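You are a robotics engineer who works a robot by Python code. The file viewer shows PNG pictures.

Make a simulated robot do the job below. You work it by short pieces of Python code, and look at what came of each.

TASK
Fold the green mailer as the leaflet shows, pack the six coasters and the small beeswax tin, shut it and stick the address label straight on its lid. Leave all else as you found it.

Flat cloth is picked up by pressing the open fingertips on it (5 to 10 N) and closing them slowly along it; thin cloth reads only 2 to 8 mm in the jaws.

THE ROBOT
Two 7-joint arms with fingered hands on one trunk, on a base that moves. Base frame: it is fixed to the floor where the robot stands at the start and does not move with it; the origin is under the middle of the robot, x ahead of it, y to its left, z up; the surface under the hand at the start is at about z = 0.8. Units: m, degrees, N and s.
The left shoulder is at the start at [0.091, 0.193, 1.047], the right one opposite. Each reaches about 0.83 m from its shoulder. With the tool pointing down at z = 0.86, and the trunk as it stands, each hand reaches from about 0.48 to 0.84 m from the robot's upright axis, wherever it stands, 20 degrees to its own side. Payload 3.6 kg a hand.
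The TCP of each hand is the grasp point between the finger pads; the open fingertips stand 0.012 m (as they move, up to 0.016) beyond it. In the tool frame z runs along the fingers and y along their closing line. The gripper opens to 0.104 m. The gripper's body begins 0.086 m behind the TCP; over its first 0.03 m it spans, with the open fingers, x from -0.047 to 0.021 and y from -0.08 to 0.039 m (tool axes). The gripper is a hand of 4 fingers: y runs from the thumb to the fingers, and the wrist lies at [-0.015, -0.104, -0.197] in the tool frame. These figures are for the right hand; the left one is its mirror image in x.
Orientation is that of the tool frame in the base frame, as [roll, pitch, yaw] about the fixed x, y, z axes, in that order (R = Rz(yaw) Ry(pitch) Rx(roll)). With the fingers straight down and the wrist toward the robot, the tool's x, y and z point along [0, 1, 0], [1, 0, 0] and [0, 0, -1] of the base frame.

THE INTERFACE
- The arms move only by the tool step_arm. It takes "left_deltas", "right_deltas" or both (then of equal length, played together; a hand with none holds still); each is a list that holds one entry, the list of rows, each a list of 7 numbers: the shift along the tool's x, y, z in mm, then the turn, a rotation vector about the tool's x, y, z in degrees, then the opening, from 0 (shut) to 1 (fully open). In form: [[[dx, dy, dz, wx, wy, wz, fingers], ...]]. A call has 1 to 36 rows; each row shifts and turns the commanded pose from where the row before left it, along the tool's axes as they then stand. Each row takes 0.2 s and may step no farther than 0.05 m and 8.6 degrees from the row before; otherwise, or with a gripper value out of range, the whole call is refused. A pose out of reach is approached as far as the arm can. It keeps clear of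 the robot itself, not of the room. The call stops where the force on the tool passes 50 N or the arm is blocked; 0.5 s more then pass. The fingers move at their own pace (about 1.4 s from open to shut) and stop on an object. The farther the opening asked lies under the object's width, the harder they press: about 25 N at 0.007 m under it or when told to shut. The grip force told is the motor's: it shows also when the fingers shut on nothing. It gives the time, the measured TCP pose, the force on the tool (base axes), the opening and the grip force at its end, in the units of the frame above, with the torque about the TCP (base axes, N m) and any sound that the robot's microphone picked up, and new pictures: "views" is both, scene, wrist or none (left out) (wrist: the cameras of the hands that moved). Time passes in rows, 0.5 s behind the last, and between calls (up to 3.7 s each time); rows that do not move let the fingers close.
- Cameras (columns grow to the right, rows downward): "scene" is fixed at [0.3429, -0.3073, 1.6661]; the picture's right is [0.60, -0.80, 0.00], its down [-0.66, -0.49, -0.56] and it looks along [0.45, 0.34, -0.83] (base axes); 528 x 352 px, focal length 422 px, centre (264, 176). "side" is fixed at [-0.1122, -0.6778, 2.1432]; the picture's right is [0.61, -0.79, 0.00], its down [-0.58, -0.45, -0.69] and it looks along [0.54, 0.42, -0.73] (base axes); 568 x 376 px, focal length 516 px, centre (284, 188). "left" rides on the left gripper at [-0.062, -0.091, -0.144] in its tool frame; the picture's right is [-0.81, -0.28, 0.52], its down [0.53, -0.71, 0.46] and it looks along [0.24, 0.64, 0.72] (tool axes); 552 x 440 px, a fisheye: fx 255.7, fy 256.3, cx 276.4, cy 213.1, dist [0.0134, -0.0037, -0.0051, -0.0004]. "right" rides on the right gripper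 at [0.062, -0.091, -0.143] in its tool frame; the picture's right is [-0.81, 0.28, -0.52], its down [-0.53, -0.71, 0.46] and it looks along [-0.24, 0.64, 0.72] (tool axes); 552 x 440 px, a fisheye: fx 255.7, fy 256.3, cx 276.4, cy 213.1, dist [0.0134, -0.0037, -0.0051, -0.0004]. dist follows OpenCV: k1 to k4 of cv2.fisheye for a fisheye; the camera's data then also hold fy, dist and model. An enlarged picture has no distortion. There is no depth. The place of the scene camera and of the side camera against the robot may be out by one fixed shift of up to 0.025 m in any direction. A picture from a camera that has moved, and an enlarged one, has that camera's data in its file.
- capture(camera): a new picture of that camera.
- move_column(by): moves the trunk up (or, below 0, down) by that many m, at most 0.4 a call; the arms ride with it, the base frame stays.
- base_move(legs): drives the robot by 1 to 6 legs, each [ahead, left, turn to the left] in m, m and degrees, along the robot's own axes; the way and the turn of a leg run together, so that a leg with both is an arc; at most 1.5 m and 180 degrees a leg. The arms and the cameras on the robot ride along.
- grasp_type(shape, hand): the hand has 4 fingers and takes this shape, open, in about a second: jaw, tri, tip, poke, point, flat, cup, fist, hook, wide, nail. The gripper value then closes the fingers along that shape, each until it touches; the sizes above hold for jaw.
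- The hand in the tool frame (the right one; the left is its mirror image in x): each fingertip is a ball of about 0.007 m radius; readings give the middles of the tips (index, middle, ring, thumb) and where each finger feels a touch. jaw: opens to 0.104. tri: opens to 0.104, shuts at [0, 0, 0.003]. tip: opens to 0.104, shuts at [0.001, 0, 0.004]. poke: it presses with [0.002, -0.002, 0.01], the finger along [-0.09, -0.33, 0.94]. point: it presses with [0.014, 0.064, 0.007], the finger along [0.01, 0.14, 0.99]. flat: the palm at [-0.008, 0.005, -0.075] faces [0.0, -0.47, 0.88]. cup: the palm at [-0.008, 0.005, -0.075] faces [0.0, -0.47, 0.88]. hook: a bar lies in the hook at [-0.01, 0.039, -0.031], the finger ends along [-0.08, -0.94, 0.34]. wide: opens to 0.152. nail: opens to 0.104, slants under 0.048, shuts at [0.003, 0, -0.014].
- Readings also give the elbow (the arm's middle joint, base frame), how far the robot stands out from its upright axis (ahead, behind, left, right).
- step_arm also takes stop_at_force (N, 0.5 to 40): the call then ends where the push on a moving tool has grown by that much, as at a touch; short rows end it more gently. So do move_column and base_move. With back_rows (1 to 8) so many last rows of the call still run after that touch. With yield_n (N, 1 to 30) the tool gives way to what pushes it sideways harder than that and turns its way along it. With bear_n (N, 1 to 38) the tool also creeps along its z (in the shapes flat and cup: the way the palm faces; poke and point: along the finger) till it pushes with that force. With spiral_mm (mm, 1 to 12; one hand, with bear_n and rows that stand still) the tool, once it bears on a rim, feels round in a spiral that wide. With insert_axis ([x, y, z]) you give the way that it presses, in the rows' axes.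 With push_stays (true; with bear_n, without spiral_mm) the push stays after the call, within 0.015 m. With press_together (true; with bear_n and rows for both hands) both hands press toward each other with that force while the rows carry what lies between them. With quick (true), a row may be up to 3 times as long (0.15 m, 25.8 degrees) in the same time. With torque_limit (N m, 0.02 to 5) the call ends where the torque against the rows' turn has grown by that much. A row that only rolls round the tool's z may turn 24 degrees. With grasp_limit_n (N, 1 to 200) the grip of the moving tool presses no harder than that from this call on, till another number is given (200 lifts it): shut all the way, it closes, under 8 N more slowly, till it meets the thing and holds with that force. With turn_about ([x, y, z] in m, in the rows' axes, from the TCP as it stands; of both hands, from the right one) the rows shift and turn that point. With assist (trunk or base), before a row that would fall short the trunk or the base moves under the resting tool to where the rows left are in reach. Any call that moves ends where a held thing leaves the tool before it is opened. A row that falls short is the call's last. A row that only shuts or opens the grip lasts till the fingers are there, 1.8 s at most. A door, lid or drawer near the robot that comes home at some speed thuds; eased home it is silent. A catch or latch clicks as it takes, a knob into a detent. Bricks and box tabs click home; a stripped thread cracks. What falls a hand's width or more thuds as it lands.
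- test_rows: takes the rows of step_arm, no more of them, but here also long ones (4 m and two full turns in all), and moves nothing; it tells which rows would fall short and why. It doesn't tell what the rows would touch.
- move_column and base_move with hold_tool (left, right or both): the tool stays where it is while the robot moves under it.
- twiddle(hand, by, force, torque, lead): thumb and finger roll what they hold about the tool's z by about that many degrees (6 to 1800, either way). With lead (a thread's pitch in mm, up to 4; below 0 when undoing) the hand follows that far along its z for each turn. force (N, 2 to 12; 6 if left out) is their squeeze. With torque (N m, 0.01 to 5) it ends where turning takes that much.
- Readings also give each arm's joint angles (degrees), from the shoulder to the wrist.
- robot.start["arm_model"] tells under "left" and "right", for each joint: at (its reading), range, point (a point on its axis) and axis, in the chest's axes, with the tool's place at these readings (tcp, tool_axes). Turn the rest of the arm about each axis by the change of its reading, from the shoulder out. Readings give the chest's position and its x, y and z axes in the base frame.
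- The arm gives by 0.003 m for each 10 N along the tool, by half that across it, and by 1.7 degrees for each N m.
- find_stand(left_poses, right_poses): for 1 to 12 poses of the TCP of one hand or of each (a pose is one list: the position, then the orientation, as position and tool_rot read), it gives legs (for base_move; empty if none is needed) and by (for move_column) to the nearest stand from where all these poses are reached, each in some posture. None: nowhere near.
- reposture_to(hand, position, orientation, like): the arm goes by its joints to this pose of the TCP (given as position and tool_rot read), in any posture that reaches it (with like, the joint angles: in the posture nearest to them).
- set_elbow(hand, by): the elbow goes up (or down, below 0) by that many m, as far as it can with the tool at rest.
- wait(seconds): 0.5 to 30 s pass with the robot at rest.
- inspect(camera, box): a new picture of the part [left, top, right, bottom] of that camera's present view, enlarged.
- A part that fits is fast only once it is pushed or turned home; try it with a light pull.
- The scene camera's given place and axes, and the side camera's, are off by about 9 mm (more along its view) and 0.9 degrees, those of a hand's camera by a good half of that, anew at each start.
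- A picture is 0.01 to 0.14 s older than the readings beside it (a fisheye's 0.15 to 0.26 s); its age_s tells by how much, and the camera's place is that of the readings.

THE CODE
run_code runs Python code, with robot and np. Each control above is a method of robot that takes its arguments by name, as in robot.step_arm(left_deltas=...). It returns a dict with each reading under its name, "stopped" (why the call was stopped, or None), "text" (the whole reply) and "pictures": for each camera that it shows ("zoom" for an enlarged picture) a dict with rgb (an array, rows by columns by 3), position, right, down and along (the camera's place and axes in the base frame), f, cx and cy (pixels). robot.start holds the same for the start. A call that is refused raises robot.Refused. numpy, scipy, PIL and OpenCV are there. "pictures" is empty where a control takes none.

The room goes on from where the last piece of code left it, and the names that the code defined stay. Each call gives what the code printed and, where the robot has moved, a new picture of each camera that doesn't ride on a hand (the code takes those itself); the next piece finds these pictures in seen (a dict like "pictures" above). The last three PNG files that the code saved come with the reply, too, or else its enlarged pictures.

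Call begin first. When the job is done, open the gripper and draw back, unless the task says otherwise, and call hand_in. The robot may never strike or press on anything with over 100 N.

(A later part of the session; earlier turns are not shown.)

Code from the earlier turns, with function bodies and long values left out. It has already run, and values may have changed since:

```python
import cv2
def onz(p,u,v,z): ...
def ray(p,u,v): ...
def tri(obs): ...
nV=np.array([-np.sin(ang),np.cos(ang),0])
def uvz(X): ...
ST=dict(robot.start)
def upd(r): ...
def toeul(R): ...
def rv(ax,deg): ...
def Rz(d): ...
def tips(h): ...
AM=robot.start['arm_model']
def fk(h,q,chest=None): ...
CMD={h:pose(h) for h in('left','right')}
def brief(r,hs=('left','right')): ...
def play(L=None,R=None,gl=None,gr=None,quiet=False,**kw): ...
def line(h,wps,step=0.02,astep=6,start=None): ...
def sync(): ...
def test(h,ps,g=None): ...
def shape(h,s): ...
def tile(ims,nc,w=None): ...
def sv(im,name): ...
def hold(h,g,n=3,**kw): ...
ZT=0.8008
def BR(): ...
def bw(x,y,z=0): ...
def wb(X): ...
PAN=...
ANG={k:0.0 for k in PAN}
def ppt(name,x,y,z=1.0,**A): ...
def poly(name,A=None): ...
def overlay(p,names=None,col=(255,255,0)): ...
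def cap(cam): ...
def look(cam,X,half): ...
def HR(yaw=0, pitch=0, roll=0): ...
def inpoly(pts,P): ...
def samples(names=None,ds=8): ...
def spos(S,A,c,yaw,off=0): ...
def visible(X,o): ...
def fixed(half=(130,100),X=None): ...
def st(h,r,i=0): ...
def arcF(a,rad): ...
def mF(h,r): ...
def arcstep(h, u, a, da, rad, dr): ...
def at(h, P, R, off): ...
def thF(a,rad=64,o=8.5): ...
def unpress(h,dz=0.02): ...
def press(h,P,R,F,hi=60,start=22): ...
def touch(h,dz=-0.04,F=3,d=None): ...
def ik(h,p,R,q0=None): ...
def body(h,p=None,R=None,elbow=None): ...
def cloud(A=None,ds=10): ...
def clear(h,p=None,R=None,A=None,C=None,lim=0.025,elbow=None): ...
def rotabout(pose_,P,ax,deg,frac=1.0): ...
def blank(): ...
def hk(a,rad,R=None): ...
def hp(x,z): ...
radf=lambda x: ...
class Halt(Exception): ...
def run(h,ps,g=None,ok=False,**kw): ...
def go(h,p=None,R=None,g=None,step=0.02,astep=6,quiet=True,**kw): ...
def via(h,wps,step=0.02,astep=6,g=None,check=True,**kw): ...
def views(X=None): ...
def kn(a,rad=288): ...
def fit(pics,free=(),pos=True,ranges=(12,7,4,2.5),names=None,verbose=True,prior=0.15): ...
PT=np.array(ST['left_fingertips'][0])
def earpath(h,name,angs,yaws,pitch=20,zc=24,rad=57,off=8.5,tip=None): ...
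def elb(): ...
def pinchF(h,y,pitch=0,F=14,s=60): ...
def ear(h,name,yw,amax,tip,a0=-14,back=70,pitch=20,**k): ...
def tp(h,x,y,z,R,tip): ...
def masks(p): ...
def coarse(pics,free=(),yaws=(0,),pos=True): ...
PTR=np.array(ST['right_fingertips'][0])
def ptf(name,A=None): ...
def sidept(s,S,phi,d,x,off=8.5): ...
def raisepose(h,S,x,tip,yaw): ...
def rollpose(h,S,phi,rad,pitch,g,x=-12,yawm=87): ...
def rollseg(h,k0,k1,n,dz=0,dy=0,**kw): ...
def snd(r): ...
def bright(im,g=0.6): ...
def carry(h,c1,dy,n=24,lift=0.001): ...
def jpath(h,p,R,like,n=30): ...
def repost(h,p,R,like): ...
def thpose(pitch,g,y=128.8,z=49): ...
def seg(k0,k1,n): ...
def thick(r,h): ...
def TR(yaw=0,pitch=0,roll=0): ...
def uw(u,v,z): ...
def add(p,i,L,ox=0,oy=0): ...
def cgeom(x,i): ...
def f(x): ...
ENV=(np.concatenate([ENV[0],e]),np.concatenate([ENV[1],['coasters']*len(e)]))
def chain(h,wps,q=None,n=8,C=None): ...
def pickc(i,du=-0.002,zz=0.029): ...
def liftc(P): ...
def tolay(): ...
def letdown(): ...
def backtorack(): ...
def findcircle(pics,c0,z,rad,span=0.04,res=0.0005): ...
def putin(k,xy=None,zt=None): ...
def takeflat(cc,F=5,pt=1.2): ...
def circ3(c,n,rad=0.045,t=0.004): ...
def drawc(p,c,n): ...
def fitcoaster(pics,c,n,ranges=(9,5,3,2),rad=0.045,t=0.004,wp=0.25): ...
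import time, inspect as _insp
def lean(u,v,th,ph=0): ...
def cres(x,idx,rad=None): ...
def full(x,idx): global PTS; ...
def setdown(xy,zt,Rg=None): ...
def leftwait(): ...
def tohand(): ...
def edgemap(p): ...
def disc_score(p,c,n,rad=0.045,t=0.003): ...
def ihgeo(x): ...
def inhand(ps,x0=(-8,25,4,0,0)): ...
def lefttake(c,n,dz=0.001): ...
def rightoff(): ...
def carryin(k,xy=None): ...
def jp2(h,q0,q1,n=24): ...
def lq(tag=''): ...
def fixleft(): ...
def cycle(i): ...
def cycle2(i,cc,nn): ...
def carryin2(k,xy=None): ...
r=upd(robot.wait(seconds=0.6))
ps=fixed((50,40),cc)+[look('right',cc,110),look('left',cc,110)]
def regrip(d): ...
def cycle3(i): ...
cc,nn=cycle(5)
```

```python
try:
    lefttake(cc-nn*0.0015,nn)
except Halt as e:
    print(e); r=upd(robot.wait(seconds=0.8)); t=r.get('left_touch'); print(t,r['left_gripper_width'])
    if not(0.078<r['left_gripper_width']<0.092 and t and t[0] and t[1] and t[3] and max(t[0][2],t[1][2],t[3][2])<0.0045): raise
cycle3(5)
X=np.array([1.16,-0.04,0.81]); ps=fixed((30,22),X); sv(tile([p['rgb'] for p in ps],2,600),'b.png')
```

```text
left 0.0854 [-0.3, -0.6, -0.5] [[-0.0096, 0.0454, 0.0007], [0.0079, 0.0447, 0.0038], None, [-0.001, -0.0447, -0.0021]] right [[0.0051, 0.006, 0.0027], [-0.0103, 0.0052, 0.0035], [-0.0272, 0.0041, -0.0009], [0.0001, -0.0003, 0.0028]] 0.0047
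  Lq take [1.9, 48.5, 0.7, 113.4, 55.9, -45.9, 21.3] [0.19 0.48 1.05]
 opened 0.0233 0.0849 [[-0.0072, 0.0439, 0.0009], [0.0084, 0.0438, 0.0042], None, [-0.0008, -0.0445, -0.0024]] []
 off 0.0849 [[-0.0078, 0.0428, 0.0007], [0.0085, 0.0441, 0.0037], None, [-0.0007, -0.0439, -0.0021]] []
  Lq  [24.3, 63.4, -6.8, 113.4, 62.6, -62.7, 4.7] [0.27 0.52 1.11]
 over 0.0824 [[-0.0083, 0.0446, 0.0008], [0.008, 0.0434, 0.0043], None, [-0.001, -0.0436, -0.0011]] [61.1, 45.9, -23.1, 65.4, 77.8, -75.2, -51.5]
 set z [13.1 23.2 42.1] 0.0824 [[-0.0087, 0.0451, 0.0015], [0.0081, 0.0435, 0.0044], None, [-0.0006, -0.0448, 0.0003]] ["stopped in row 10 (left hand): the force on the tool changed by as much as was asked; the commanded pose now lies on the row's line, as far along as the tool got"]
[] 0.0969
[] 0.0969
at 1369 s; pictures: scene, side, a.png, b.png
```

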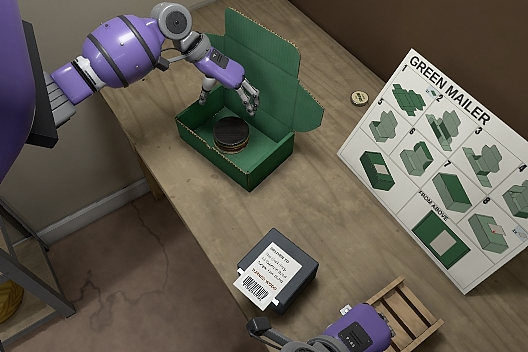

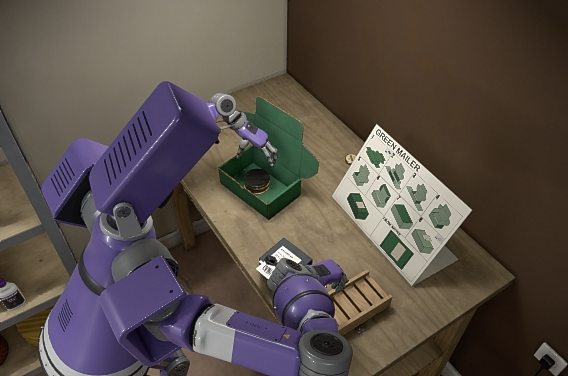

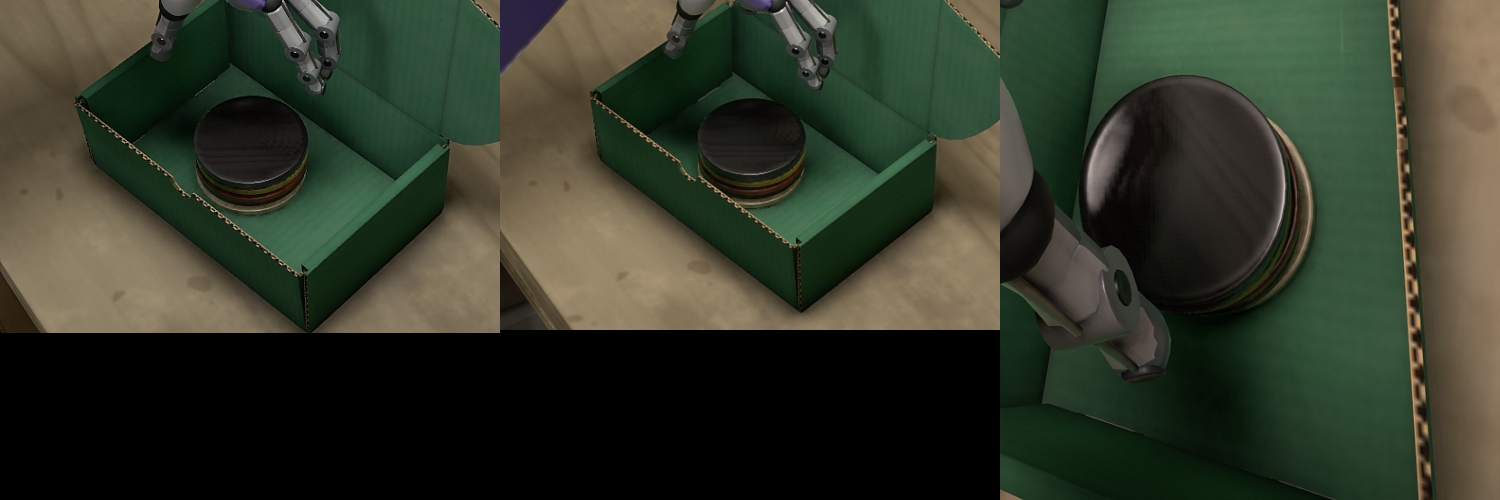

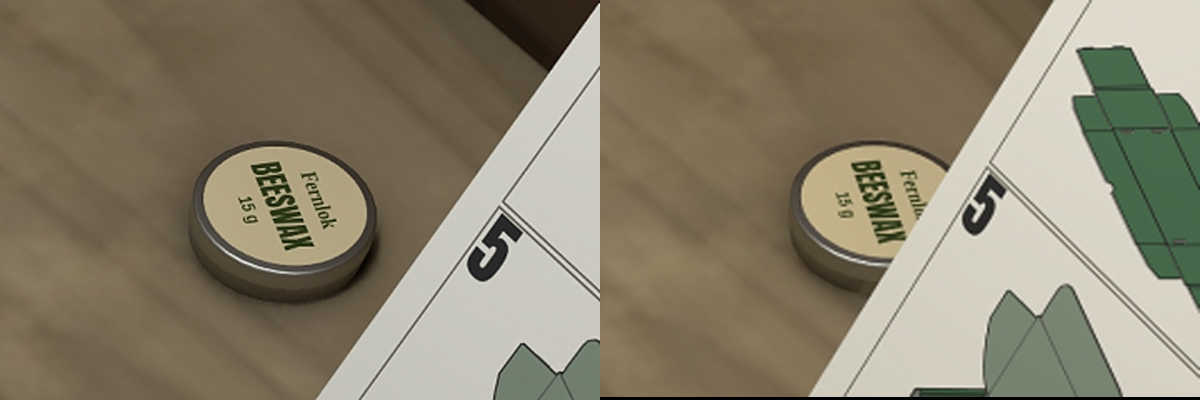

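```python
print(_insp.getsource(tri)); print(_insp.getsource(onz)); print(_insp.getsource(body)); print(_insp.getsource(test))
a=np.array([285,208])*528/600; b=np.array([879-600,204])*568/600
for z in (0.812,0.816,0.82):
    A=onz(ps[0],a,z); B=onz(ps[1],b,z); print(z,A.round(4),B.round(4),np.linalg.norm(onz(ps[0],np.array([193,208])*528/600,z)-onz(ps[0],np.array([377,208])*528/600,z)))
print(uvz(A), [uvz(np.array(x)).round(3) for x in [(1.092,-0.139,1.068),(0.952,-0.086,0.80),(0.807,-0.475,0.80)]])
print({k:ST[k] for k in ['stands out','trunk travel left (down, up)','robot x, y, heading']})
print([uvz(x).round(3) for x in poly('Fr')] if 'Fr' in PAN else '', list(PAN), ANG)
```

```text
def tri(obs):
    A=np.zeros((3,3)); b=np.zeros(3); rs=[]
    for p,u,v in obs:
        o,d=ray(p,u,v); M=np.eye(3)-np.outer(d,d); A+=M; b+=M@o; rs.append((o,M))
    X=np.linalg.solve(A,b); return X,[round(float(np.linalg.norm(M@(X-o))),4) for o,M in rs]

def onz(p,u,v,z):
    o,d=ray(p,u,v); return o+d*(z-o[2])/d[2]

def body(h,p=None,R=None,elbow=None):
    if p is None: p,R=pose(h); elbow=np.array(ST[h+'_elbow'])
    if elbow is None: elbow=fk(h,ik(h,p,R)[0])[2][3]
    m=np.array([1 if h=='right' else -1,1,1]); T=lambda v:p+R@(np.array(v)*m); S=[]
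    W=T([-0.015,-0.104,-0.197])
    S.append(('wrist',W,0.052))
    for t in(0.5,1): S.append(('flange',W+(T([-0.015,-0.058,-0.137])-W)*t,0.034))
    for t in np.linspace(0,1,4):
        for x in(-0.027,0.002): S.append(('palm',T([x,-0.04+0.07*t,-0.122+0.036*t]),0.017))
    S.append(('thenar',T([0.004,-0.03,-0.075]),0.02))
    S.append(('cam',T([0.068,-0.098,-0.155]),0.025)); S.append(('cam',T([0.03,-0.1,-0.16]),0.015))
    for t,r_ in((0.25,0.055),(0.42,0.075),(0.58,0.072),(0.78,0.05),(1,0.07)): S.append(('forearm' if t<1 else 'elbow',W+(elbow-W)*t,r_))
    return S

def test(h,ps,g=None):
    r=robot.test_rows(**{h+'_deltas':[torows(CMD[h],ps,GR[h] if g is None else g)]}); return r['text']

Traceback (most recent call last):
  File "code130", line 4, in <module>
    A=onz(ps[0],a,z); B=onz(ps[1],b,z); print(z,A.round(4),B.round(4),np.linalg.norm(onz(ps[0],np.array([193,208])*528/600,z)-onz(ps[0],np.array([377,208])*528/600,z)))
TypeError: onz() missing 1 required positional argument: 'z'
at 1369 s; pictures: none, as the robot has not moved
```

```python
a=np.array([285,208])*528/600; b=np.array([879-600,204])*568/600
for z in (0.812,0.816,0.82):
    A=onz(ps[0],*a,z); B=onz(ps[1],*b,z); print(z,A.round(4),B.round(4),np.linalg.norm(onz(ps[0],193*528/600,208*528/600,z)-onz(ps[0],377*528/600,208*528/600,z)))
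# height from the near rim: top edge (283,276) and bottom edge (293,303)
o=onz(ps[0],290*528/600,303*528/600,ZT)
for z in (0.812,0.816,0.82): print(z,(onz(ps[0],295*528/600,276*528/600,z)-o).round(4))
print(uvz(A), [uvz(np.array(x)).round(3) for x in [(1.092,-0.139,1.068),(0.952,-0.086,0.80),(0.807,-0.475,0.80)]])
print({k:ST[k] for k in ['stands out','trunk travel left (down, up)','robot x, y, heading']})
print(list(PAN), ANG); print(PAN)
```

```text
0.812 [ 1.1531 -0.0387  0.812 ] [ 1.1528 -0.0379  0.812 ] 0.049837967866696475
0.816 [ 1.1493 -0.0399  0.816 ] [ 1.149  -0.0398  0.816 ] 0.04959958475632806
0.82 [ 1.1454 -0.0412  0.82  ] [ 1.1452 -0.0417  0.82  ] 0.04936120164595965
0.812 [-0.0011  0.0004  0.0112]
0.816 [-0.0048 -0.0008  0.0152]
0.82 [-0.0086 -0.002   0.0192]
[1.0976 0.3301 0.82  ] [array([1.079, 0.22 , 1.068]), array([0.929, 0.225, 0.8  ]), array([ 0.917, -0.19 ,  0.8  ])]
{'stands out': [0.628, 0.26, 0.522, 0.52], 'trunk travel left (down, up)': [-0.48, 0.056], 'robot x, y, heading': [0.1855, -0.0052, -19.0]}
['base', 'F', 'B', 'lid', 'T', 'Fl', 'Bl', 'Wl', 'Sl', 'Rl', 'Il', 'Fr', 'Br', 'Wr', 'Sr', 'Rr', 'Ir'] {'base': 0, 'F': np.float64(85.39636301678128), 'B': np.float64(87.21998522420739), 'lid': np.float64(-0.7356989131201921), 'T': np.float64(1.3987689556546639), 'Fl': 90, 'Bl': 90, 'Wl': 0.0, 'Sl': 90, 'Rl': 90, 'Il': 90, 'Fr': 90, 'Br': 90, 'Wr': 0.0, 'Sr': np.float64(91.05524697838362), 'Rr': 90, 'Ir': 90}
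{'base': (None, None, None, [(-76.5, -120), (76.5, -120), (76.5, 120), (-76.5, 120)]), 'F': ('base', (-76.5, 0), (0, 1), [(-76.5, -117.8), (-76.5, 117.8), (-157.5, 117.8), (-157.5, 11), (-148, 5), (-148, -5), (-157.5, -11), (-157.5, -117.8)]), 'B': ('base', (76.5, 0), (0, -1), [(76.5, -117.8), (76.5, 117.8), (157.5, 117.8), (157.5, -117.8)]), 'lid': ('B', (157.5, 0), (0, -1), [(157.5, -109.7), (157.5, 109.7), (307.5, 109.7), (307.5, -109.7)]), 'T': ('lid', (307.5, 0), (0, -1), [(307.5, -105), (307.5, 105), (360, 105), (376, 99), (382, 83), (382, -83), (376, -99), (360, -105)]), 'Fl': ('F', (0, 117.8), (1, 0), [(-79.5, 117.8), (-79.5, 189.5), (-141, 189.5), (-153, 165), (-155.5, 117.8)]), 'Bl': ('B', (0, 117.8), (1, 0), [(79.5, 117.8), (79.5, 189.5), (139, 189.5), (152, 165), (155.5, 117.8)]), 'Wl': ('lid', (0, 109.7), (1, 0), [(160, 109.7), (163, 125), (173, 142), (192, 161), (222, 182), (274, 182), (300, 109.7)]), 'Sl': ('base', (0, 120), (1, 0), [(-78, 120), (78, 120), (78, 201.5), (-78, 201.5)]), 'Rl': ('Sl', (0, 201.5), (1, 0), [(-74, 201.5), (74, 201.5), (74, 207.5), (-74, 207.5)]), 'Il': ('Rl', (0, 207.5), (1, 0), [(-74, 207.5), (74, 207.5), (71, 286.5), (-71, 286.5)]), 'Fr': ('F', (0, -117.8), (-1, 0), [(-79.5, -117.8), (-79.5, -189.5), (-141, -189.5), (-153, -165), (-155.5, -117.8)]), 'Br': ('B', (0, -117.8), (-1, 0), [(79.5, -117.8), (79.5, -189.5), (139, -189.5), (152, -165), (155.5, -117.8)]), 'Wr': ('lid', (0, -109.7), (-1, 0), [(160, -109.7), (163, -125), (173, -142), (192, -161), (222, -182), (274, -182), (300, -109.7)]), 'Sr': ('base', (0, -120), (-1, 0), [(-78, -120), (78, -120), (78, -201.5), (-78, -201.5)]), 'Rr': ('Sr', (0, -201.5), (-1, 0), [(-74, -201.5), (74, -201.5), (74, -207.5), (-74, -207.5)]), 'Ir': ('Rr', (0, -207.5), (-1, 0), [(-74, -207.5),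 (74, -207.5), (71, -286.5), (-71, -286.5)])}
at 1369 s; pictures: none, as the robot has not moved
```

```python
print(set(ENV[1]))
print(robot.start['chest position'],robot.start['chest axes'],robot.start.get('stands out'))
print('shoulder R',uvz(fk('right',ST['right_joint angles'])[2][0]),uvz(fk('right',ST['right_joint angles'])[2][1]),uvz(fk('right',ST['right_joint angles'])[2][2]))
TIN=np.array([1.1520,-0.0392,0.813])
for yw,pt in((0,0),(20,10),(20,20)):
    R=TR(yw,pt); r=robot.find_stand(right_poses=[[float(x) for x in list(TIN)+list(toeul(R))],[float(x) for x in list(TIN+[0,0,0.1])+list(toeul(R))]]); print(r['text'])
```

```text
{np.str_('coasters'), np.str_('wall'), np.str_('leaflet'), np.str_('shelf'), np.str_('block')}
[0.0758, 0.0007, 1.0575] [[0.8142, 0.0, -0.5806], [0.0, 1.0, 0.0], [0.5806, 0.0, 0.8142]] [0.588, 0.288, 0.515, 0.446]
shoulder R [ 0.2215 -0.0684  1.2542] [ 0.2212 -0.1364  1.2542] [ 0.2676 -0.2172  1.2629]
legs: [[0.225, 0.3, 0.0], [0.0, 0.0, 15.0]]
by: -0.2
legs: [[0.225, 0.225, 0.0], [0.0, 0.0, 15.0]]
by: -0.2
legs: [[0.225, 0.3, 0.0]]
by: -0.2
at 1371 s; pictures: scene, side
```

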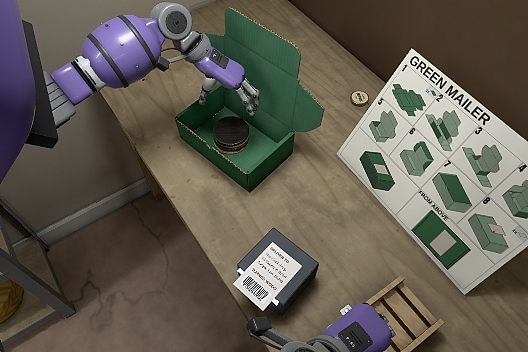

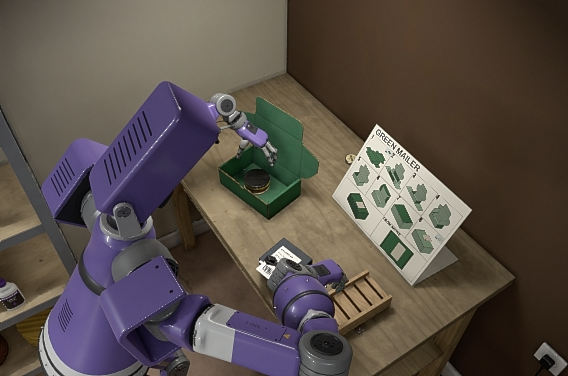

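```python
via('left',[(bw(-30,35,160),HR(-60,0)),(uw(0.56,0.46,0.98),TR(-85,10))],0.025,7); lq()
p1=cap('left'); p1=p1 if 'model' in p1 else p1
sv(cv2.resize(bright(p1['rgb']) if True else p1['rgb'],None,fx=2,fy=2,interpolation=cv2.INTER_CUBIC),'a.png')
via('left',[(uw(0.50,0.42,0.98),TR(-100,30))],0.025,7); lq()
p2=cap('left'); sv(cv2.resize(bright(p2['rgb']),None,fx=2,fy=2,interpolation=cv2.INTER_CUBIC),'b.png'); print(uvz(np.array(p1['position'])),uvz(np.array(p2['position'])))
```

```text
Lq  [32.2, 65.2, -2.1, 79.3, 111.6, -97.3, -87.7] [0.28 0.53 1.13]
  Lq  [26.7, 65.3, -6.0, 76.3, 130.6, -106.6, -101.7] [0.27 0.53 1.13]
[0.4867 0.5658 1.1063] [0.4628 0.5777 1.0598]
at 1378 s; pictures: scene, side, a.png, b.png
```

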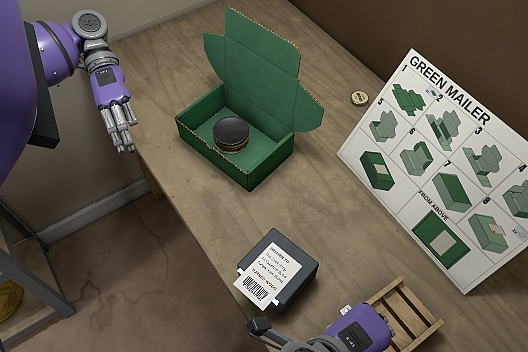

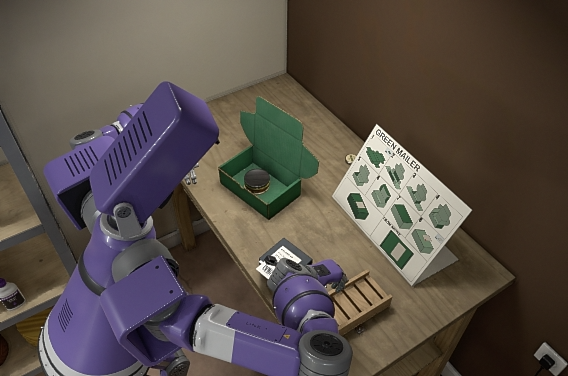

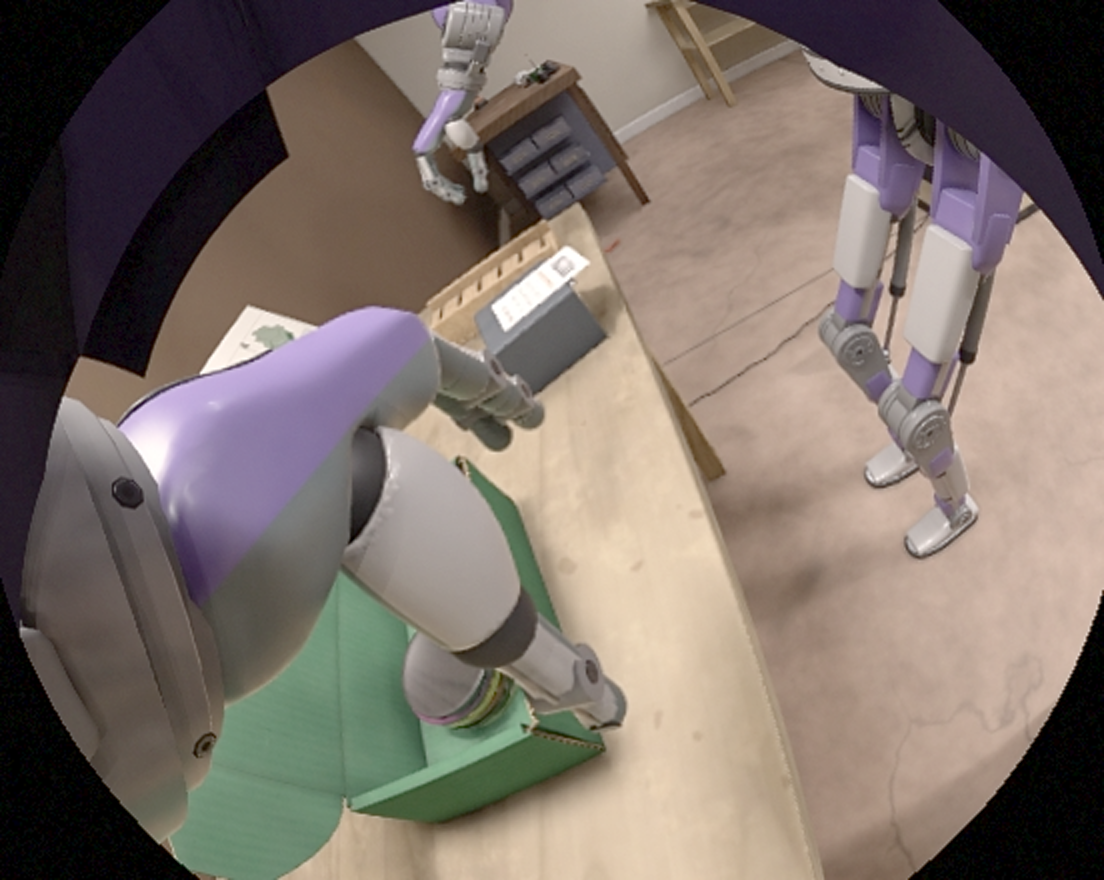

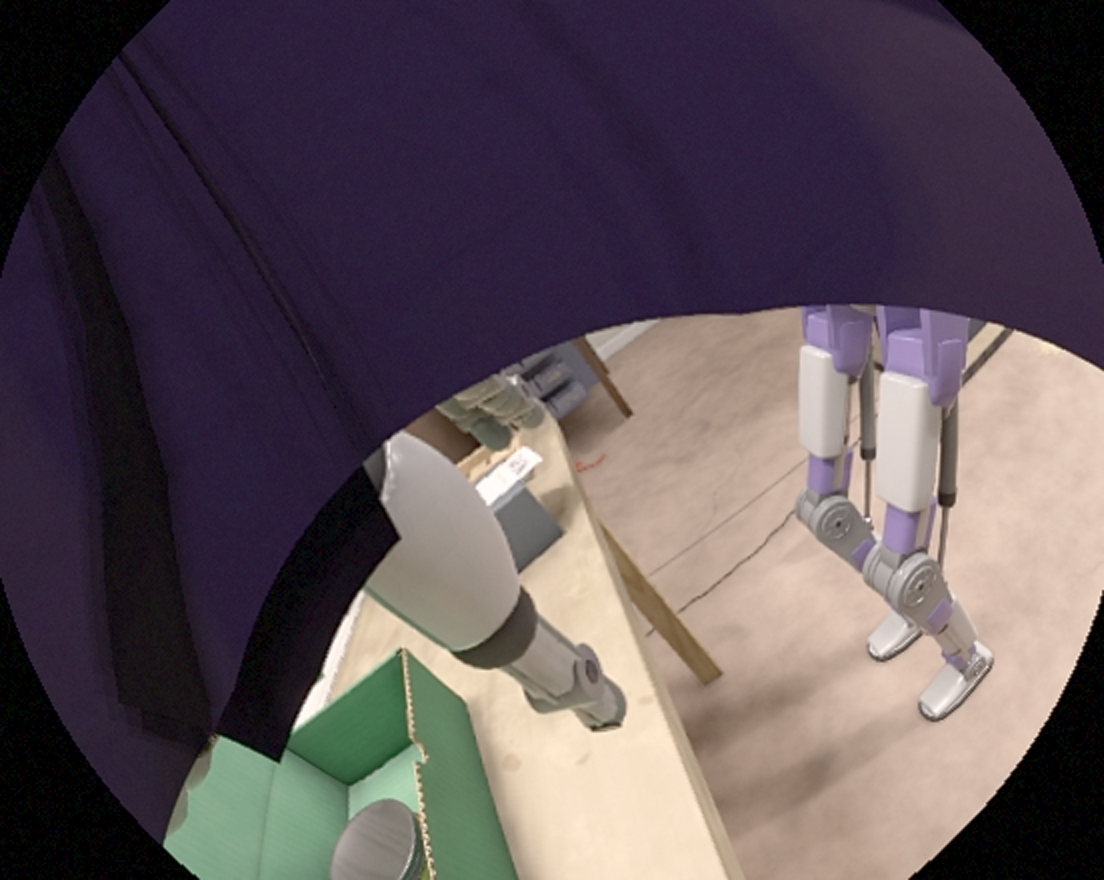

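```python
via('left',[(uw(0.56,0.46,0.98),TR(-60,5)),(uw(0.60,0.42,0.98),TR(-25,0))],0.025,7); lq()
def onv(p,u,v,vv):
    o,d=ray(p,u/2,v/2); return uvz(o+d*(vv-o@nV)/(d@nV))
b0=uvz(np.array([0.1855,-0.0052,0])); print(b0)
for nm,px,vv in [('Lknee',(882,410),0.145),('Lthigh top',(925,230),0.145),('Lthigh bot',(906,345),0.145),('Ltoe',(908,540),0.145),('Rknee',(822,325),-0.035),('Rtoe',(866,470),-0.035),('waist',(805,52),0.055),('Rhip',(853,110),-0.035),('Rthigh top',(846,176),-0.035)]:
    print(nm,(onv(p1,*px,vv)-b0).round(3))
```

```text
Lq  [-13.4, 85.3, 20.6, 113.6, 84.4, -44.0, -4.0] [0.24 0.56 1.22]
[0.1773 0.0549 0.    ]
Lknee [0.109 0.09  0.504]
Lthigh top [0.001 0.09  0.747]
Lthigh bot [0.056 0.09  0.598]
Ltoe [0.077 0.09  0.029]
Rknee [ 0.102 -0.09   0.531]
Rtoe [ 0.084 -0.09   0.074]
waist [0.031 0.    0.957]
Rhip [-0.055 -0.09   0.831]
Rthigh top [-0.01  -0.09   0.747]
at 1383 s; pictures: scene, side
```

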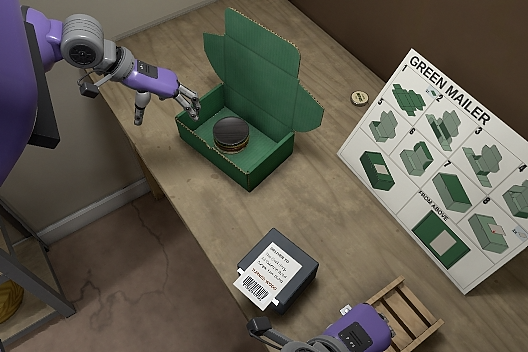

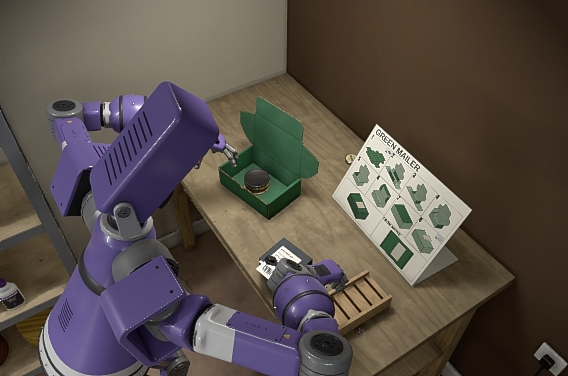

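```python
import contextlib
@contextlib.contextmanager
def stand(u,v,hd,cz=1.26):
    old=(ST['chest position'],ST['chest axes']); t=(1.2606-cz)/(1.2606-1.0575); ah=0.0255+t*(0.0758-0.0255); pt=19+t*16.5
    Q=Rz(-18.8+hd); ST['chest position']=list(uw(u,v,cz)+Q@[ah,0,0]); ST['chest axes']=(Q@rv([0,1,0],pt)).T.tolist()
    try: yield
    finally: ST['chest position'],ST['chest axes']=old
C=cloud()
def rep(h,P,R,like,lim=0.05,A=None,Cc=None):
    q,e=ik(h,P,R,like); pts=fk(h,q)[2]; cl=clear(h,P,R,C=(C if Cc is None else Cc),elbow=pts[3],lim=lim); cl={k:v for k,v in cl.items() if not('table' in k and 'palm' in k)}
    print('   ',q.round(),round(e,1),'elb',uvz(pts[3]).round(2),'sw',np.linalg.norm(pts[1]-pts[5]).round(3),cl); return q
for u,v,hd,cz in [(0.40,0.28,25,1.26),(0.40,0.28,25,1.20),(0.42,0.26,20,1.20),(0.40,0.22,25,1.18)]:
    with stand(u,v,hd,cz):
        print(u,v,hd,cz)
        for yw in (10,25):
            rep('right',TIN,TR(yw,2),[90,55,-90,50,20,-40,60])
```

```text
0.4 0.28 25 1.26
    [ 81.  30. -86.  53.  39. -42.  63.] 0.0 elb [0.81 0.11 1.12] sw 0.563 {'wrist-leaflet': 35, 'flange-leaflet': 48, 'forearm-Wr': 0}
    [ 82.  32. -87.  51.  53. -32.  39.] 0.1 elb [0.81 0.1  1.13] sw 0.566 {'wrist-leaflet': 7, 'flange-leaflet': 27, 'forearm-leaflet': 33, 'forearm-Wr': 11}
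0.4 0.28 25 1.2
    [ 90.  38. -85.  70.  39. -52.  65.] 0.0 elb [0.83 0.08 1.09] sw 0.526 {'wrist-leaflet': 35, 'flange-leaflet': 48, 'forearm-Wr': 0}
    [ 92.  40. -87.  69.  50. -41.  45.] 0.0 elb [0.83 0.07 1.1 ] sw 0.529 {'wrist-leaflet': 7, 'flange-leaflet': 27, 'forearm-leaflet': 25, 'forearm-Wr': 17}
0.42 0.26 20 1.2
    [ 91.  29. -85.  68.  37. -55.  65.] 0.0 elb [0.83 0.07 1.08] sw 0.531 {'wrist-leaflet': 35, 'flange-leaflet': 48, 'forearm-leaflet': 32, 'forearm-Wr': 2}
    [ 92.  32. -87.  67.  47. -44.  47.] 0.0 elb [0.83 0.06 1.09] sw 0.532 {'wrist-leaflet': 7, 'flange-leaflet': 27, 'forearm-leaflet': 22, 'forearm-Wr': 20}
0.4 0.22 25 1.18
    [ 94.  30. -83.  65.  39. -57.  65.] 0.0 elb [0.84 0.07 1.07] sw 0.537 {'wrist-leaflet': 35, 'flange-leaflet': 48, 'forearm-leaflet': 30, 'forearm-Wr': 1}
    [ 95.  33. -85.  65.  49. -47.  47.] 0.0 elb [0.84 0.05 1.08] sw 0.537 {'wrist-leaflet': 7, 'flange-leaflet': 27, 'forearm-leaflet': 20, 'forearm-Wr': 20}
at 1383 s; pictures: none, as the robot has not moved
```

```python
C2=cloud({'Wr':93,'Wl':93}); C3=cloud({'Wr':93,'Wl':93,'T':75})
print(ppt('Wr',250,-182,Wr=93),ppt('T',382,0,T=75))
for u,v,hd,cz in [(0.40,0.24,25,1.22),(0.42,0.26,20,1.20)]:
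    with stand(u,v,hd,cz):
        print(u,v,hd,cz)
        for yw in (0,12):
            for like in ([90,55,-90,50,20,-40,60],[110,55,-120,50,20,-40,60]):
                for Cc in (C,C2,C3): rep('right',TIN,TR(yw,2),like,Cc=Cc)
                print()
```

```text
[  14.0359 -105.9161  178.6581] [ 18.9833   0.     255.2809]
0.4 0.24 25 1.22
    [ 87.  26. -83.  57.  34. -57.  74.] 0.0 elb [0.82 0.1  1.09] sw 0.556 {'forearm-Wr': -8}
    [ 87.  26. -83.  57.  34. -57.  74.] 0.0 elb [0.82 0.1  1.09] sw 0.556 {'forearm-leaflet': 46, 'forearm-lid': 29}
    [ 87.  26. -83.  57.  34. -57.  74.] 0.0 elb [0.82 0.1  1.09] sw 0.556 {'forearm-leaflet': 46, 'forearm-lid': 29}

    [  97.   25. -104.   57.   46.  -52.   82.] 0.0 elb [0.83 0.11 1.13] sw 0.556 {'forearm-Wr': 4}
    [  97.   25. -104.   57.   46.  -52.   82.] 0.0 elb [0.83 0.11 1.13] sw 0.556 {'forearm-leaflet': 48, 'forearm-lid': 32}
    [  97.   25. -104.   57.   46.  -52.   82.] 0.0 elb [0.83 0.11 1.13] sw 0.556 {'forearm-leaflet': 48, 'forearm-lid': 32}

    [ 88.  29. -85.  59.  39. -49.  62.] 0.0 elb [0.82 0.08 1.1 ] sw 0.551 {'wrist-leaflet': 31, 'flange-leaflet': 45, 'forearm-Wr': 1}
    [ 88.  29. -85.  59.  39. -49.  62.] 0.0 elb [0.82 0.08 1.1 ] sw 0.551 {'wrist-leaflet': 31, 'flange-leaflet': 45, 'forearm-leaflet': 35}
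    [ 88.  29. -85.  59.  39. -49.  62.] 0.0 elb [0.82 0.08 1.1 ] sw 0.551 {'wrist-leaflet': 31, 'flange-leaflet': 45, 'forearm-leaflet': 35}

    [  98.   28. -106.   59.   49.  -42.   71.] 0.0 elb [0.83 0.09 1.13] sw 0.551 {'wrist-leaflet': 31, 'flange-leaflet': 45, 'forearm-leaflet': 38, 'forearm-Wr': 13}
    [  98.   28. -106.   59.   49.  -42.   71.] 0.0 elb [0.83 0.09 1.13] sw 0.551 {'wrist-leaflet': 31, 'flange-leaflet': 45, 'forearm-leaflet': 38}
    [  98.   28. -106.   59.   49.  -42.   71.] 0.0 elb [0.83 0.09 1.13] sw 0.551 {'wrist-leaflet': 31, 'flange-leaflet': 45, 'forearm-leaflet': 38}

0.42 0.26 20 1.2
    [ 90.  26. -84.  66.  34. -62.  75.] 0.0 elb [0.83 0.09 1.08] sw 0.535 {'forearm-Wr': -6}
    [ 90.  26. -84.  66.  34. -62.  75.] 0.0 elb [0.83 0.09 1.08] sw 0.535 {'forearm-leaflet': 40, 'forearm-lid': 37}
    [ 90.  26. -84.  66.  34. -62.  75.] 0.0 elb [0.83 0.09 1.08] sw 0.535 {'forearm-leaflet': 40, 'forearm-lid': 37}

    [ 101.   25. -104.   66.   44.  -56.   84.] 0.0 elb [0.85 0.1  1.12] sw 0.535 {'forearm-Wr': 7}
    [ 101.   25. -104.   66.   44.  -56.   84.] 0.0 elb [0.85 0.1  1.12] sw 0.535 {'forearm-leaflet': 43, 'forearm-lid': 40}
    [ 101.   25. -104.   66.   44.  -56.   84.] 0.0 elb [0.85 0.1  1.12] sw 0.535 {'forearm-leaflet': 43, 'forearm-lid': 40}

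    [ 91.  29. -85.  68.  38. -54.  63.] 0.0 elb [0.83 0.07 1.08] sw 0.531 {'wrist-leaflet': 31, 'flange-leaflet': 45, 'forearm-leaflet': 30, 'forearm-Wr': 4}
    [ 91.  29. -85.  68.  38. -54.  63.] 0.0 elb [0.83 0.07 1.08] sw 0.531 {'wrist-leaflet': 31, 'flange-leaflet': 45, 'forearm-leaflet': 30}
    [ 91.  29. -85.  68.  38. -54.  63.] 0.0 elb [0.83 0.07 1.08] sw 0.531 {'wrist-leaflet': 31, 'flange-leaflet': 45, 'forearm-leaflet': 30}

    [ 102.   28. -106.   68.   47.  -46.   74.] 0.0 elb [0.85 0.08 1.12] sw 0.531 {'wrist-leaflet': 31, 'flange-leaflet': 45, 'forearm-leaflet': 33, 'forearm-Wr': 16}
    [ 102.   28. -106.   68.   47.  -46.   74.] 0.0 elb [0.85 0.08 1.12] sw 0.531 {'wrist-leaflet': 31, 'flange-leaflet': 45, 'forearm-leaflet': 33}
    [ 102.   28. -106.   68.   47.  -46.   74.] 0.0 elb [0.85 0.08 1.12] sw 0.531 {'wrist-leaflet': 31, 'flange-leaflet': 45, 'forearm-leaflet': 33}
at 1383 s; pictures: none, as the robot has not moved
```

```python
print(PT,PTR)
def PR(h,be,ga=20,Q=None,ro=0):
    s=1 if h=='right' else -1; b,g=np.radians(be),np.radians(ga)
    z=np.array([np.cos(g)*np.cos(b),s*np.cos(g)*np.sin(b),-np.sin(g)]); y=np.array([np.sin(b),-s*np.cos(b),0])
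    return (BR() if Q is None else Q)@np.c_[np.cross(y,z),y,z]@rv([0,0,1],s*ro)
TP={'left':PT,'right':PTR}
def flap_pose(h,th,S=88,a0=11,yo=0,ga=20,r=7.5):
    s=1 if h=='right' else -1; W='Wr' if h=='right' else 'Wl'
    be=41+24*np.clip((th-50)/80,0,1); psi=np.radians(be-8+max(th,-15))
    if psi<np.pi/2: w=72+r*np.cos(psi)-a0*np.sin(psi); hh=r*np.sin(psi)+a0*np.cos(psi)
    else: w=72-a0-r*(psi-np.pi/2); hh=r
    X=ppt(W,157.5+S,-s*(109.7+w),-0.5-hh,**{W:th}); R=PR(h,be,ga)
    X=X+[0,s*yo,0]
    return at(h,bw(*X),R,TP[h]),R,X
for th in (-12,0,15,30,60,90,110,128): print(th,flap_pose('right',th)[2].round(1),flap_pose('left',th)[2].round(1))
b=bw(-590,0,0); print(b,uvz(b))
with stand(*uvz(b)[:2],14.8,1.26):
    for h,like in (('right',[60,20,-30,100,0,0,0]),('left',[20,20,0,100,0,0,0])):
        q=like
        for th in (-12,30,90,128):
            p,R,X=flap_pose(h,th); q=rep(h,p,R,q,Cc=cloud({'Wr':th,'Wl':th}),lim=0.03)
for th in (90,128):
    A=body('left',*flap_pose('left',th)[:2],elbow=bw(-400,250,200)); B=body('right',*flap_pose('right',th)[:2],elbow=bw(-400,-250,200))
    print(min((np.linalg.norm(a[1]-b_[1])-a[2]-b_[2],a[0],b_[0]) for a in A for b_ in B))
print(ST['left_joint angles'],ST['right_joint angles'],AM['right']['range'])
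```

```text
[-0.0135  0.0621 -0.0014] [ 0.0133  0.0621 -0.0005]
-12 [ 115.5 -180.1  167.9] [115.5 180.1 167.9]
0 [ 100.6 -182.   168.8] [100.6 182.  168.8]
15 [  82.  -179.9  170. ] [ 82.  179.9 170. ]
30 [  64.5 -173.1  171.1] [ 64.5 173.1 171.1]
60 [  38.3 -147.6  172.7] [ 38.3 147.6 172.7]
90 [  30.8 -118.7  173.1] [ 30.8 118.7 173.1]
110 [  34.3 -100.5  172.9] [ 34.3 100.5 172.9]
128 [ 42.  -86.8 172.4] [ 42.   86.8 172.4]
[0.237  0.1735 0.8008] [0.1684 0.2406 0.8008]
    [ 38. -14.  14.  88.  11. -32.  48.] 0.0 elb [0.36 0.16 0.97] sw 0.473 {}
    [ 28. -17.  13. 101.  11. -36.  47.] 0.0 elb [0.31 0.17 0.96] sw 0.428 {}
    [ 22. -11.   6. 107.  23. -41.  44.] 0.0 elb [0.29 0.13 0.95] sw 0.405 {}
    [ 27.  -3.   2. 101.  38. -45.  37.] 0.0 elb [0.33 0.1  0.95] sw 0.427 {}
    [ 39. -17.  18.  88.  13. -33.  41.] 0.0 elb [0.31 0.39 0.98] sw 0.474 {}
    [ 29. -21.  16. 100.  13. -37.  41.] 0.0 elb [0.27 0.36 0.97] sw 0.429 {}
    [ 23. -15.   9. 107.  25. -43.  37.] 0.0 elb [0.23 0.38 0.95] sw 0.405 {}
    [ 27.  -8.   7. 101.  38. -48.  31.] 0.0 elb [0.24 0.42 0.95] sw 0.427 {}
(np.float64(0.1960922466397312), 'cam', 'cam')
(np.float64(0.1854048901982364), 'thenar', 'thenar')
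[-13.4, 85.3, 20.6, 113.6, 84.4, -44.0, -4.0] [119.6, 59.4, -126.3, 134.1, 22.3, -64.3, 98.4] [[-66.0, 170.0], [-23.0, 147.0], [-147.0, 147.0], [2.0, 144.0], [-164.0, 164.0], [-115.0, 115.0], [-172.0, 172.0]]
at 1383 s; pictures: none, as the robot has not moved
```

```python
Qr=Rz(-19.0); b0=np.array([0.1855,-0.0052,0])
PK={h:(at(h,b0+Qr@[0.53,(-0.26 if h=='right' else 0.26),1.02],PR(h,38,20,Qr),TP[h]),PR(h,38,20,Qr)) for h in('left','right')}
LK={'right':[15,20,-5,115,25,-35,50],'left':[15,15,-5,115,25,-35,45]}
for h in PK:
    q1,e=ik(h,*PK[h],LK[h]); jp2(h,np.array(ST[h+'_joint angles'],float),q1); print(e)
```

```text
[-13.  85.  21. 114.  84. -44.  -4.] [  9.  -2.  13. 130.  16. -47.  63.] 
    [0.596 0.266 0.941] [0.667 0.42  1.007] tilt 70 {} elbow [0.2  0.24 0.94]
0.01805403973796227
[ 120.   59. -126.  134.   22.  -64.   98.] [  8.   1.  12. 130.  15. -47.  67.] 
    [ 0.596 -0.16   0.974] [0.694 0.16  1.161] tilt 75 {} elbow [ 0.19 -0.15  0.94]
0.018375107077488767
at 1383 s; pictures: none, as the robot has not moved
```

```python
LK={'right':[15,40,-25,125,40,-35,50],'left':[15,35,-20,125,40,-35,45]}
shape('right','point'); shape('left','point')
for h in ('right','left'):
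    q1,e=ik(h,*PK[h],LK[h]); jp2(h,np.array(ST[h+'_joint angles'],float),q1); repost(h,*PK[h],LK[h])
elb(); print(ST['stands out'],ST['left_fingertips'],ST['right_fingertips'])
ps=fixed((130,100),bw(40,0,140)); fit(ps,('F','B','lid','T','Wl','Wr'))
sv(tile([overlay(p) for p in ps],2,760),'a.png')
```

```text
[ 120.   59. -126.  134.   22.  -64.   98.] [  7.   6.   9. 130.  12. -45.  74.] 
    [ 0.6   -0.16   0.974] [0.691 0.148 1.143] tilt 74 {} elbow [ 0.19 -0.17  0.94]
q0 [ 119.6   59.4 -126.3  134.1   22.3  -64.2   98.4] q1 [  7.   6.   9. 130.  12. -45.  74.] 0.0
tcp range [-241. -515.  173.] [-148. -201.  342.] {}
  right p [0.5782, -0.3666, 1.007] e [-179.9, -70.1, 19.0] F [0.4, -0.3, -0.6] w 0.0959 gf 0.0 q [7.9, 41.2, -11.2, 130.2, -12.1, -44.8, 128.3]
[-13.  85.  20. 113.  85. -44.  -4.] [  8.   2.  10. 130.  14. -46.  69.] 
    [0.596 0.266 0.939] [0.667 0.422 1.007] tilt 70 {} elbow [0.19 0.27 0.94]
q0 [-13.3  85.2  20.5 113.4  84.6 -43.9  -4.4] q1 [  8.   2.  10. 130.  14. -46.  69.] 0.0
tcp range [-135. -103.  138.] [-101.   65.  206.] {}
  left p [0.7171, 0.0363, 1.0051] e [179.6, 70.0, 122.6] F [-0.1, -0.5, -0.2] w 0.0959 gf 0.0 q [9.9, 45.1, -15.8, 129.9, -15.8, -46.5, 135.2]
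  elbows L uvz [0.217 0.462 1.029] R [0.0832, -0.3848, 1.0153]
[0.542, 0.26, 0.485, 0.47] [[-0.0134, 0.0617, -0.0002], [0.0092, -0.0063, -0.0574], [0.0249, -0.01, -0.0631], [-0.0176, 0.0302, -0.0274]] [[0.0143, 0.0615, 0.0003], [-0.0088, -0.0071, -0.0565], [-0.025, -0.0098, -0.0622], [0.0176, 0.0307, -0.0264]]
fit [0.8312 0.1355] -5.93 {'F': 84.5, 'B': 87.5, 'lid': -1.2, 'T': 1.2, 'Wl': -1.8, 'Wr': 0.6} n 945 inl 673
at 1395 s; pictures: scene, side, a.png
```

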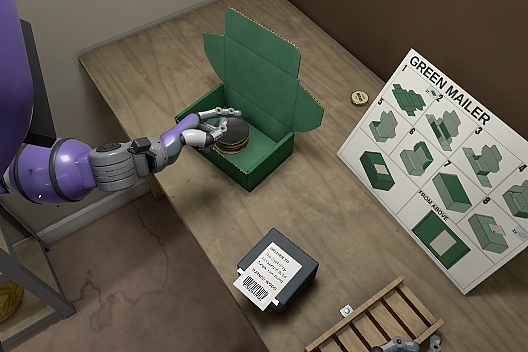

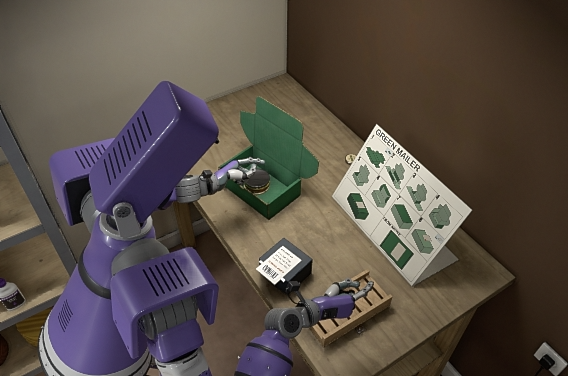

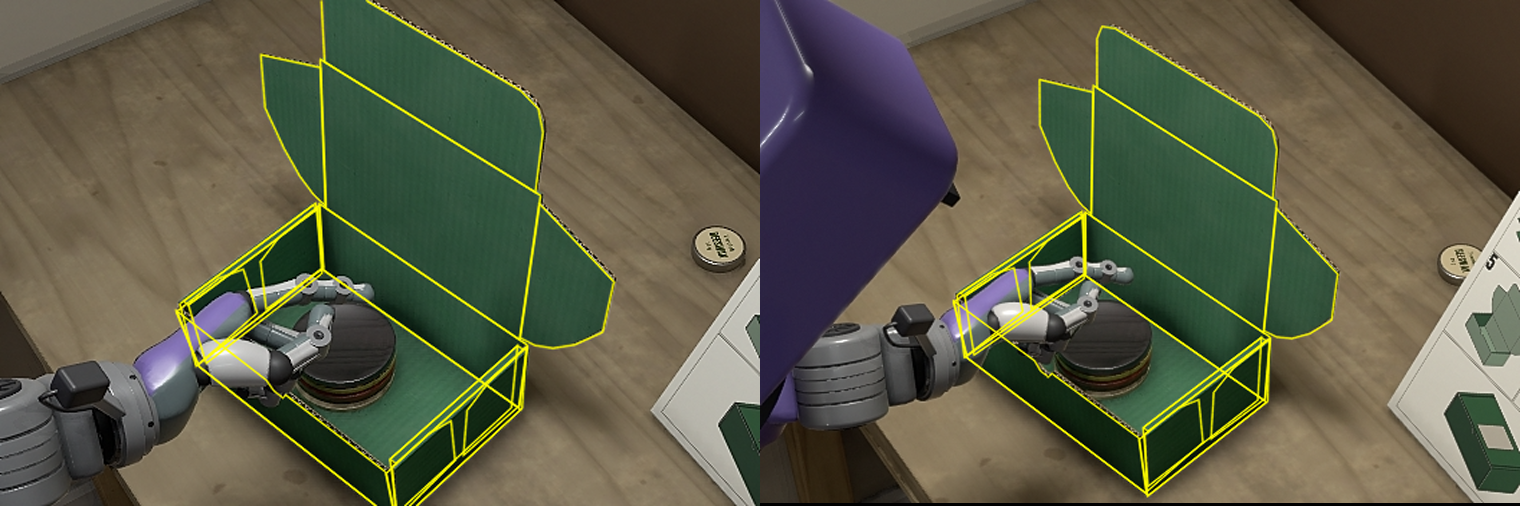

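```python
def moveto(P,hd,**kw):
    x,y,h0=ST['robot x, y, heading']; d=Rz(-h0)@(np.array([P[0]-x,P[1]-y,0])); 
    legs=[[float(d[0]),float(d[1]),0.0],[0.0,0.0,float(hd-h0)]] if abs(hd-h0)>0.7 else [[float(d[0]),float(d[1]),0.0]]
    r=upd(robot.base_move(legs=legs,**kw)); sync(); print(legs,r['stopped'],r['robot x, y, heading'],snd(r)); elb(); return r
b=bw(-530,-25,0); print(b,uvz(b))
# predicted end places of the left elbow and tips
x,y,h0=ST['robot x, y, heading']
for nm,X in (('Lelb',np.array(ST['left_elbow'])),('Ltip',tips('left')[0]),('Rtip',tips('right')[0]),('Relb',np.array(ST['right_elbow']))):
    for hd in(-19,-9):
        Y=np.array([b[0],b[1],0])+Rz(hd-h0)@(X-[x,y,0]); print(nm,hd,uvz(Y).round(3),wb(Y).round())
```

```text
[0.3014 0.1654 0.8008] [0.232  0.2538 0.8008]
Lelb -19 [0.272 0.661 1.029] [-401.  363.  228.]
Lelb -9 [0.2   0.662 1.029] [-470.  380.  228.]
Ltip -19 [0.763 0.51  1.018] [ 45. 107. 217.]
Ltip -9 [0.711 0.598 1.018] [ 14. 204. 217.]
Rtip -19 [ 0.762 -0.007  1.02 ] [ -71. -397.  219.]
Rtip -9 [0.799 0.089 1.02 ] [ -14. -312.  219.]
Relb -19 [ 0.258 -0.139  1.015] [-593. -413.  215.]
Relb -9 [ 0.325 -0.128  1.015] [-524. -418.  215.]
at 1395 s; pictures: none, as the robot has not moved
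```

```python
for h in('left','right'):
    r=upd(robot.set_elbow(hand=h,by=-0.05)); print(r[h+'_joint angles'],uvz(np.array(r[h+'_elbow'])),snd(r))
sync()
x,y,h0=ST['robot x, y, heading']; d=Rz(-h0)@(np.array([b[0]-x,b[1]-y,0]))
r=upd(robot.base_move(legs=[[float(d[0])-0.025,float(d[1]),0.0],[0.025,0.0,10.0]])); sync(); print(r['stopped'],r['robot x, y, heading'],snd(r)); elb()
print([wb(tips(h)[0]).round() for h in('left','right')])
```

```text
[6.3, 28.2, -3.7, 130.2, -4.1, -43.4, 109.0] [0.1878 0.3961 0.9795] []
[5.8, 21.1, 1.1, 130.1, 2.3, -42.8, 97.1] [ 0.1821 -0.2501  0.9659] []
None [0.3045, 0.1701, -9.0] []
  elbows L uvz [0.187 0.596 0.979] R [0.2607, -0.1335, 0.9648]
[array([ 16., 206., 219.]), array([ -13., -311.,  219.])]
at 1401 s; pictures: scene, side
```

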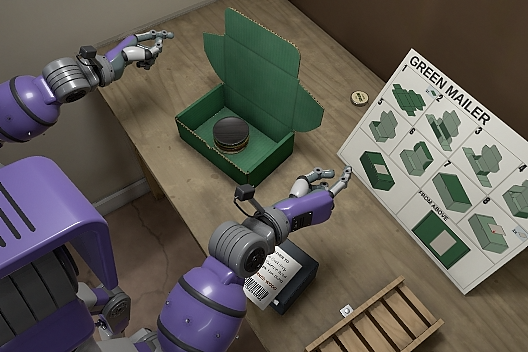

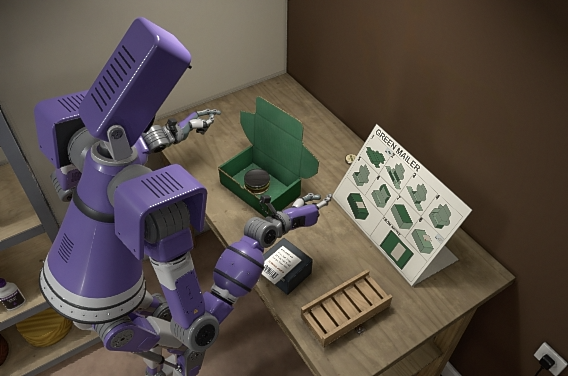

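```python
def both(WL,WR,step=0.02,astep=6,**kw):
    L=line('left',WL,step,astep); R_=line('right',WR,step,astep); n=max(len(L),len(R_))
    r=play(L=L,R=R_,quiet=True,**kw)
    if (r['stopped'] and 'stop_at_force' not in kw) or 'short' in r['text']: brief(r,['left','right']); raise Halt('both')
    return r
W={h:[flap_pose(h,-5,yo=-45)[:2],flap_pose(h,-5,yo=-14)[:2]] for h in('left','right')}
for h in W:
    pre=(W[h][0][0]+BR()@[-0.06,0,0.015],W[h][0][1]); W[h]=[pre]+W[h]
    print(test(h,line(h,W[h],0.08,25)).split('\n')[0],[clear(h,*w,lim=0.03) for w in W[h]])
both(W['left'],W['right'],0.015)
print([wb(tips(h)).round(1) for h in('left','right')],ST['left_joint angles'],ST['right_joint angles']); elb()
ps=fixed((130,100),bw(40,0,140))+[look('right',bw(84,-170,170),110),look('left',bw(84,170,170),110)]
fit(ps,('F','B','lid','T','Wl','Wr'))
sv(tile([overlay(p) for p in ps],2,700),'a.png')
```

```text
every row is in reach [{}, {}, {}]
every row is in reach [{}, {}, {}]
[array([[107.2, 193.6, 167.1],
       [ 16.2, 182.3, 165.4],
       [  5.7, 186.5, 152.6],
       [ 68.4, 185.5, 180.3]]), array([[ 105.5, -194.8,  170.8],
       [  14.3, -183.4,  168.3],
       [   4.3, -188.5,  155.1],
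       [  67.2, -187.3,  183. ]])] [21.8, 21.7, -9.8, 106.1, -6.4, -34.0, 106.8] [27.2, 10.4, -16.4, 102.3, -9.5, -35.4, 99.7]
  elbows L uvz [0.269 0.57  0.965] R [0.3802, -0.0887, 0.9527]
fit [0.831  0.1355] -6.24 {'F': 84.7, 'B': 88.1, 'lid': -2.0, 'T': 1.2, 'Wl': -1.5, 'Wr': -0.3} n 855 inl 622
at 1404 s; pictures: scene, side, a.png
```

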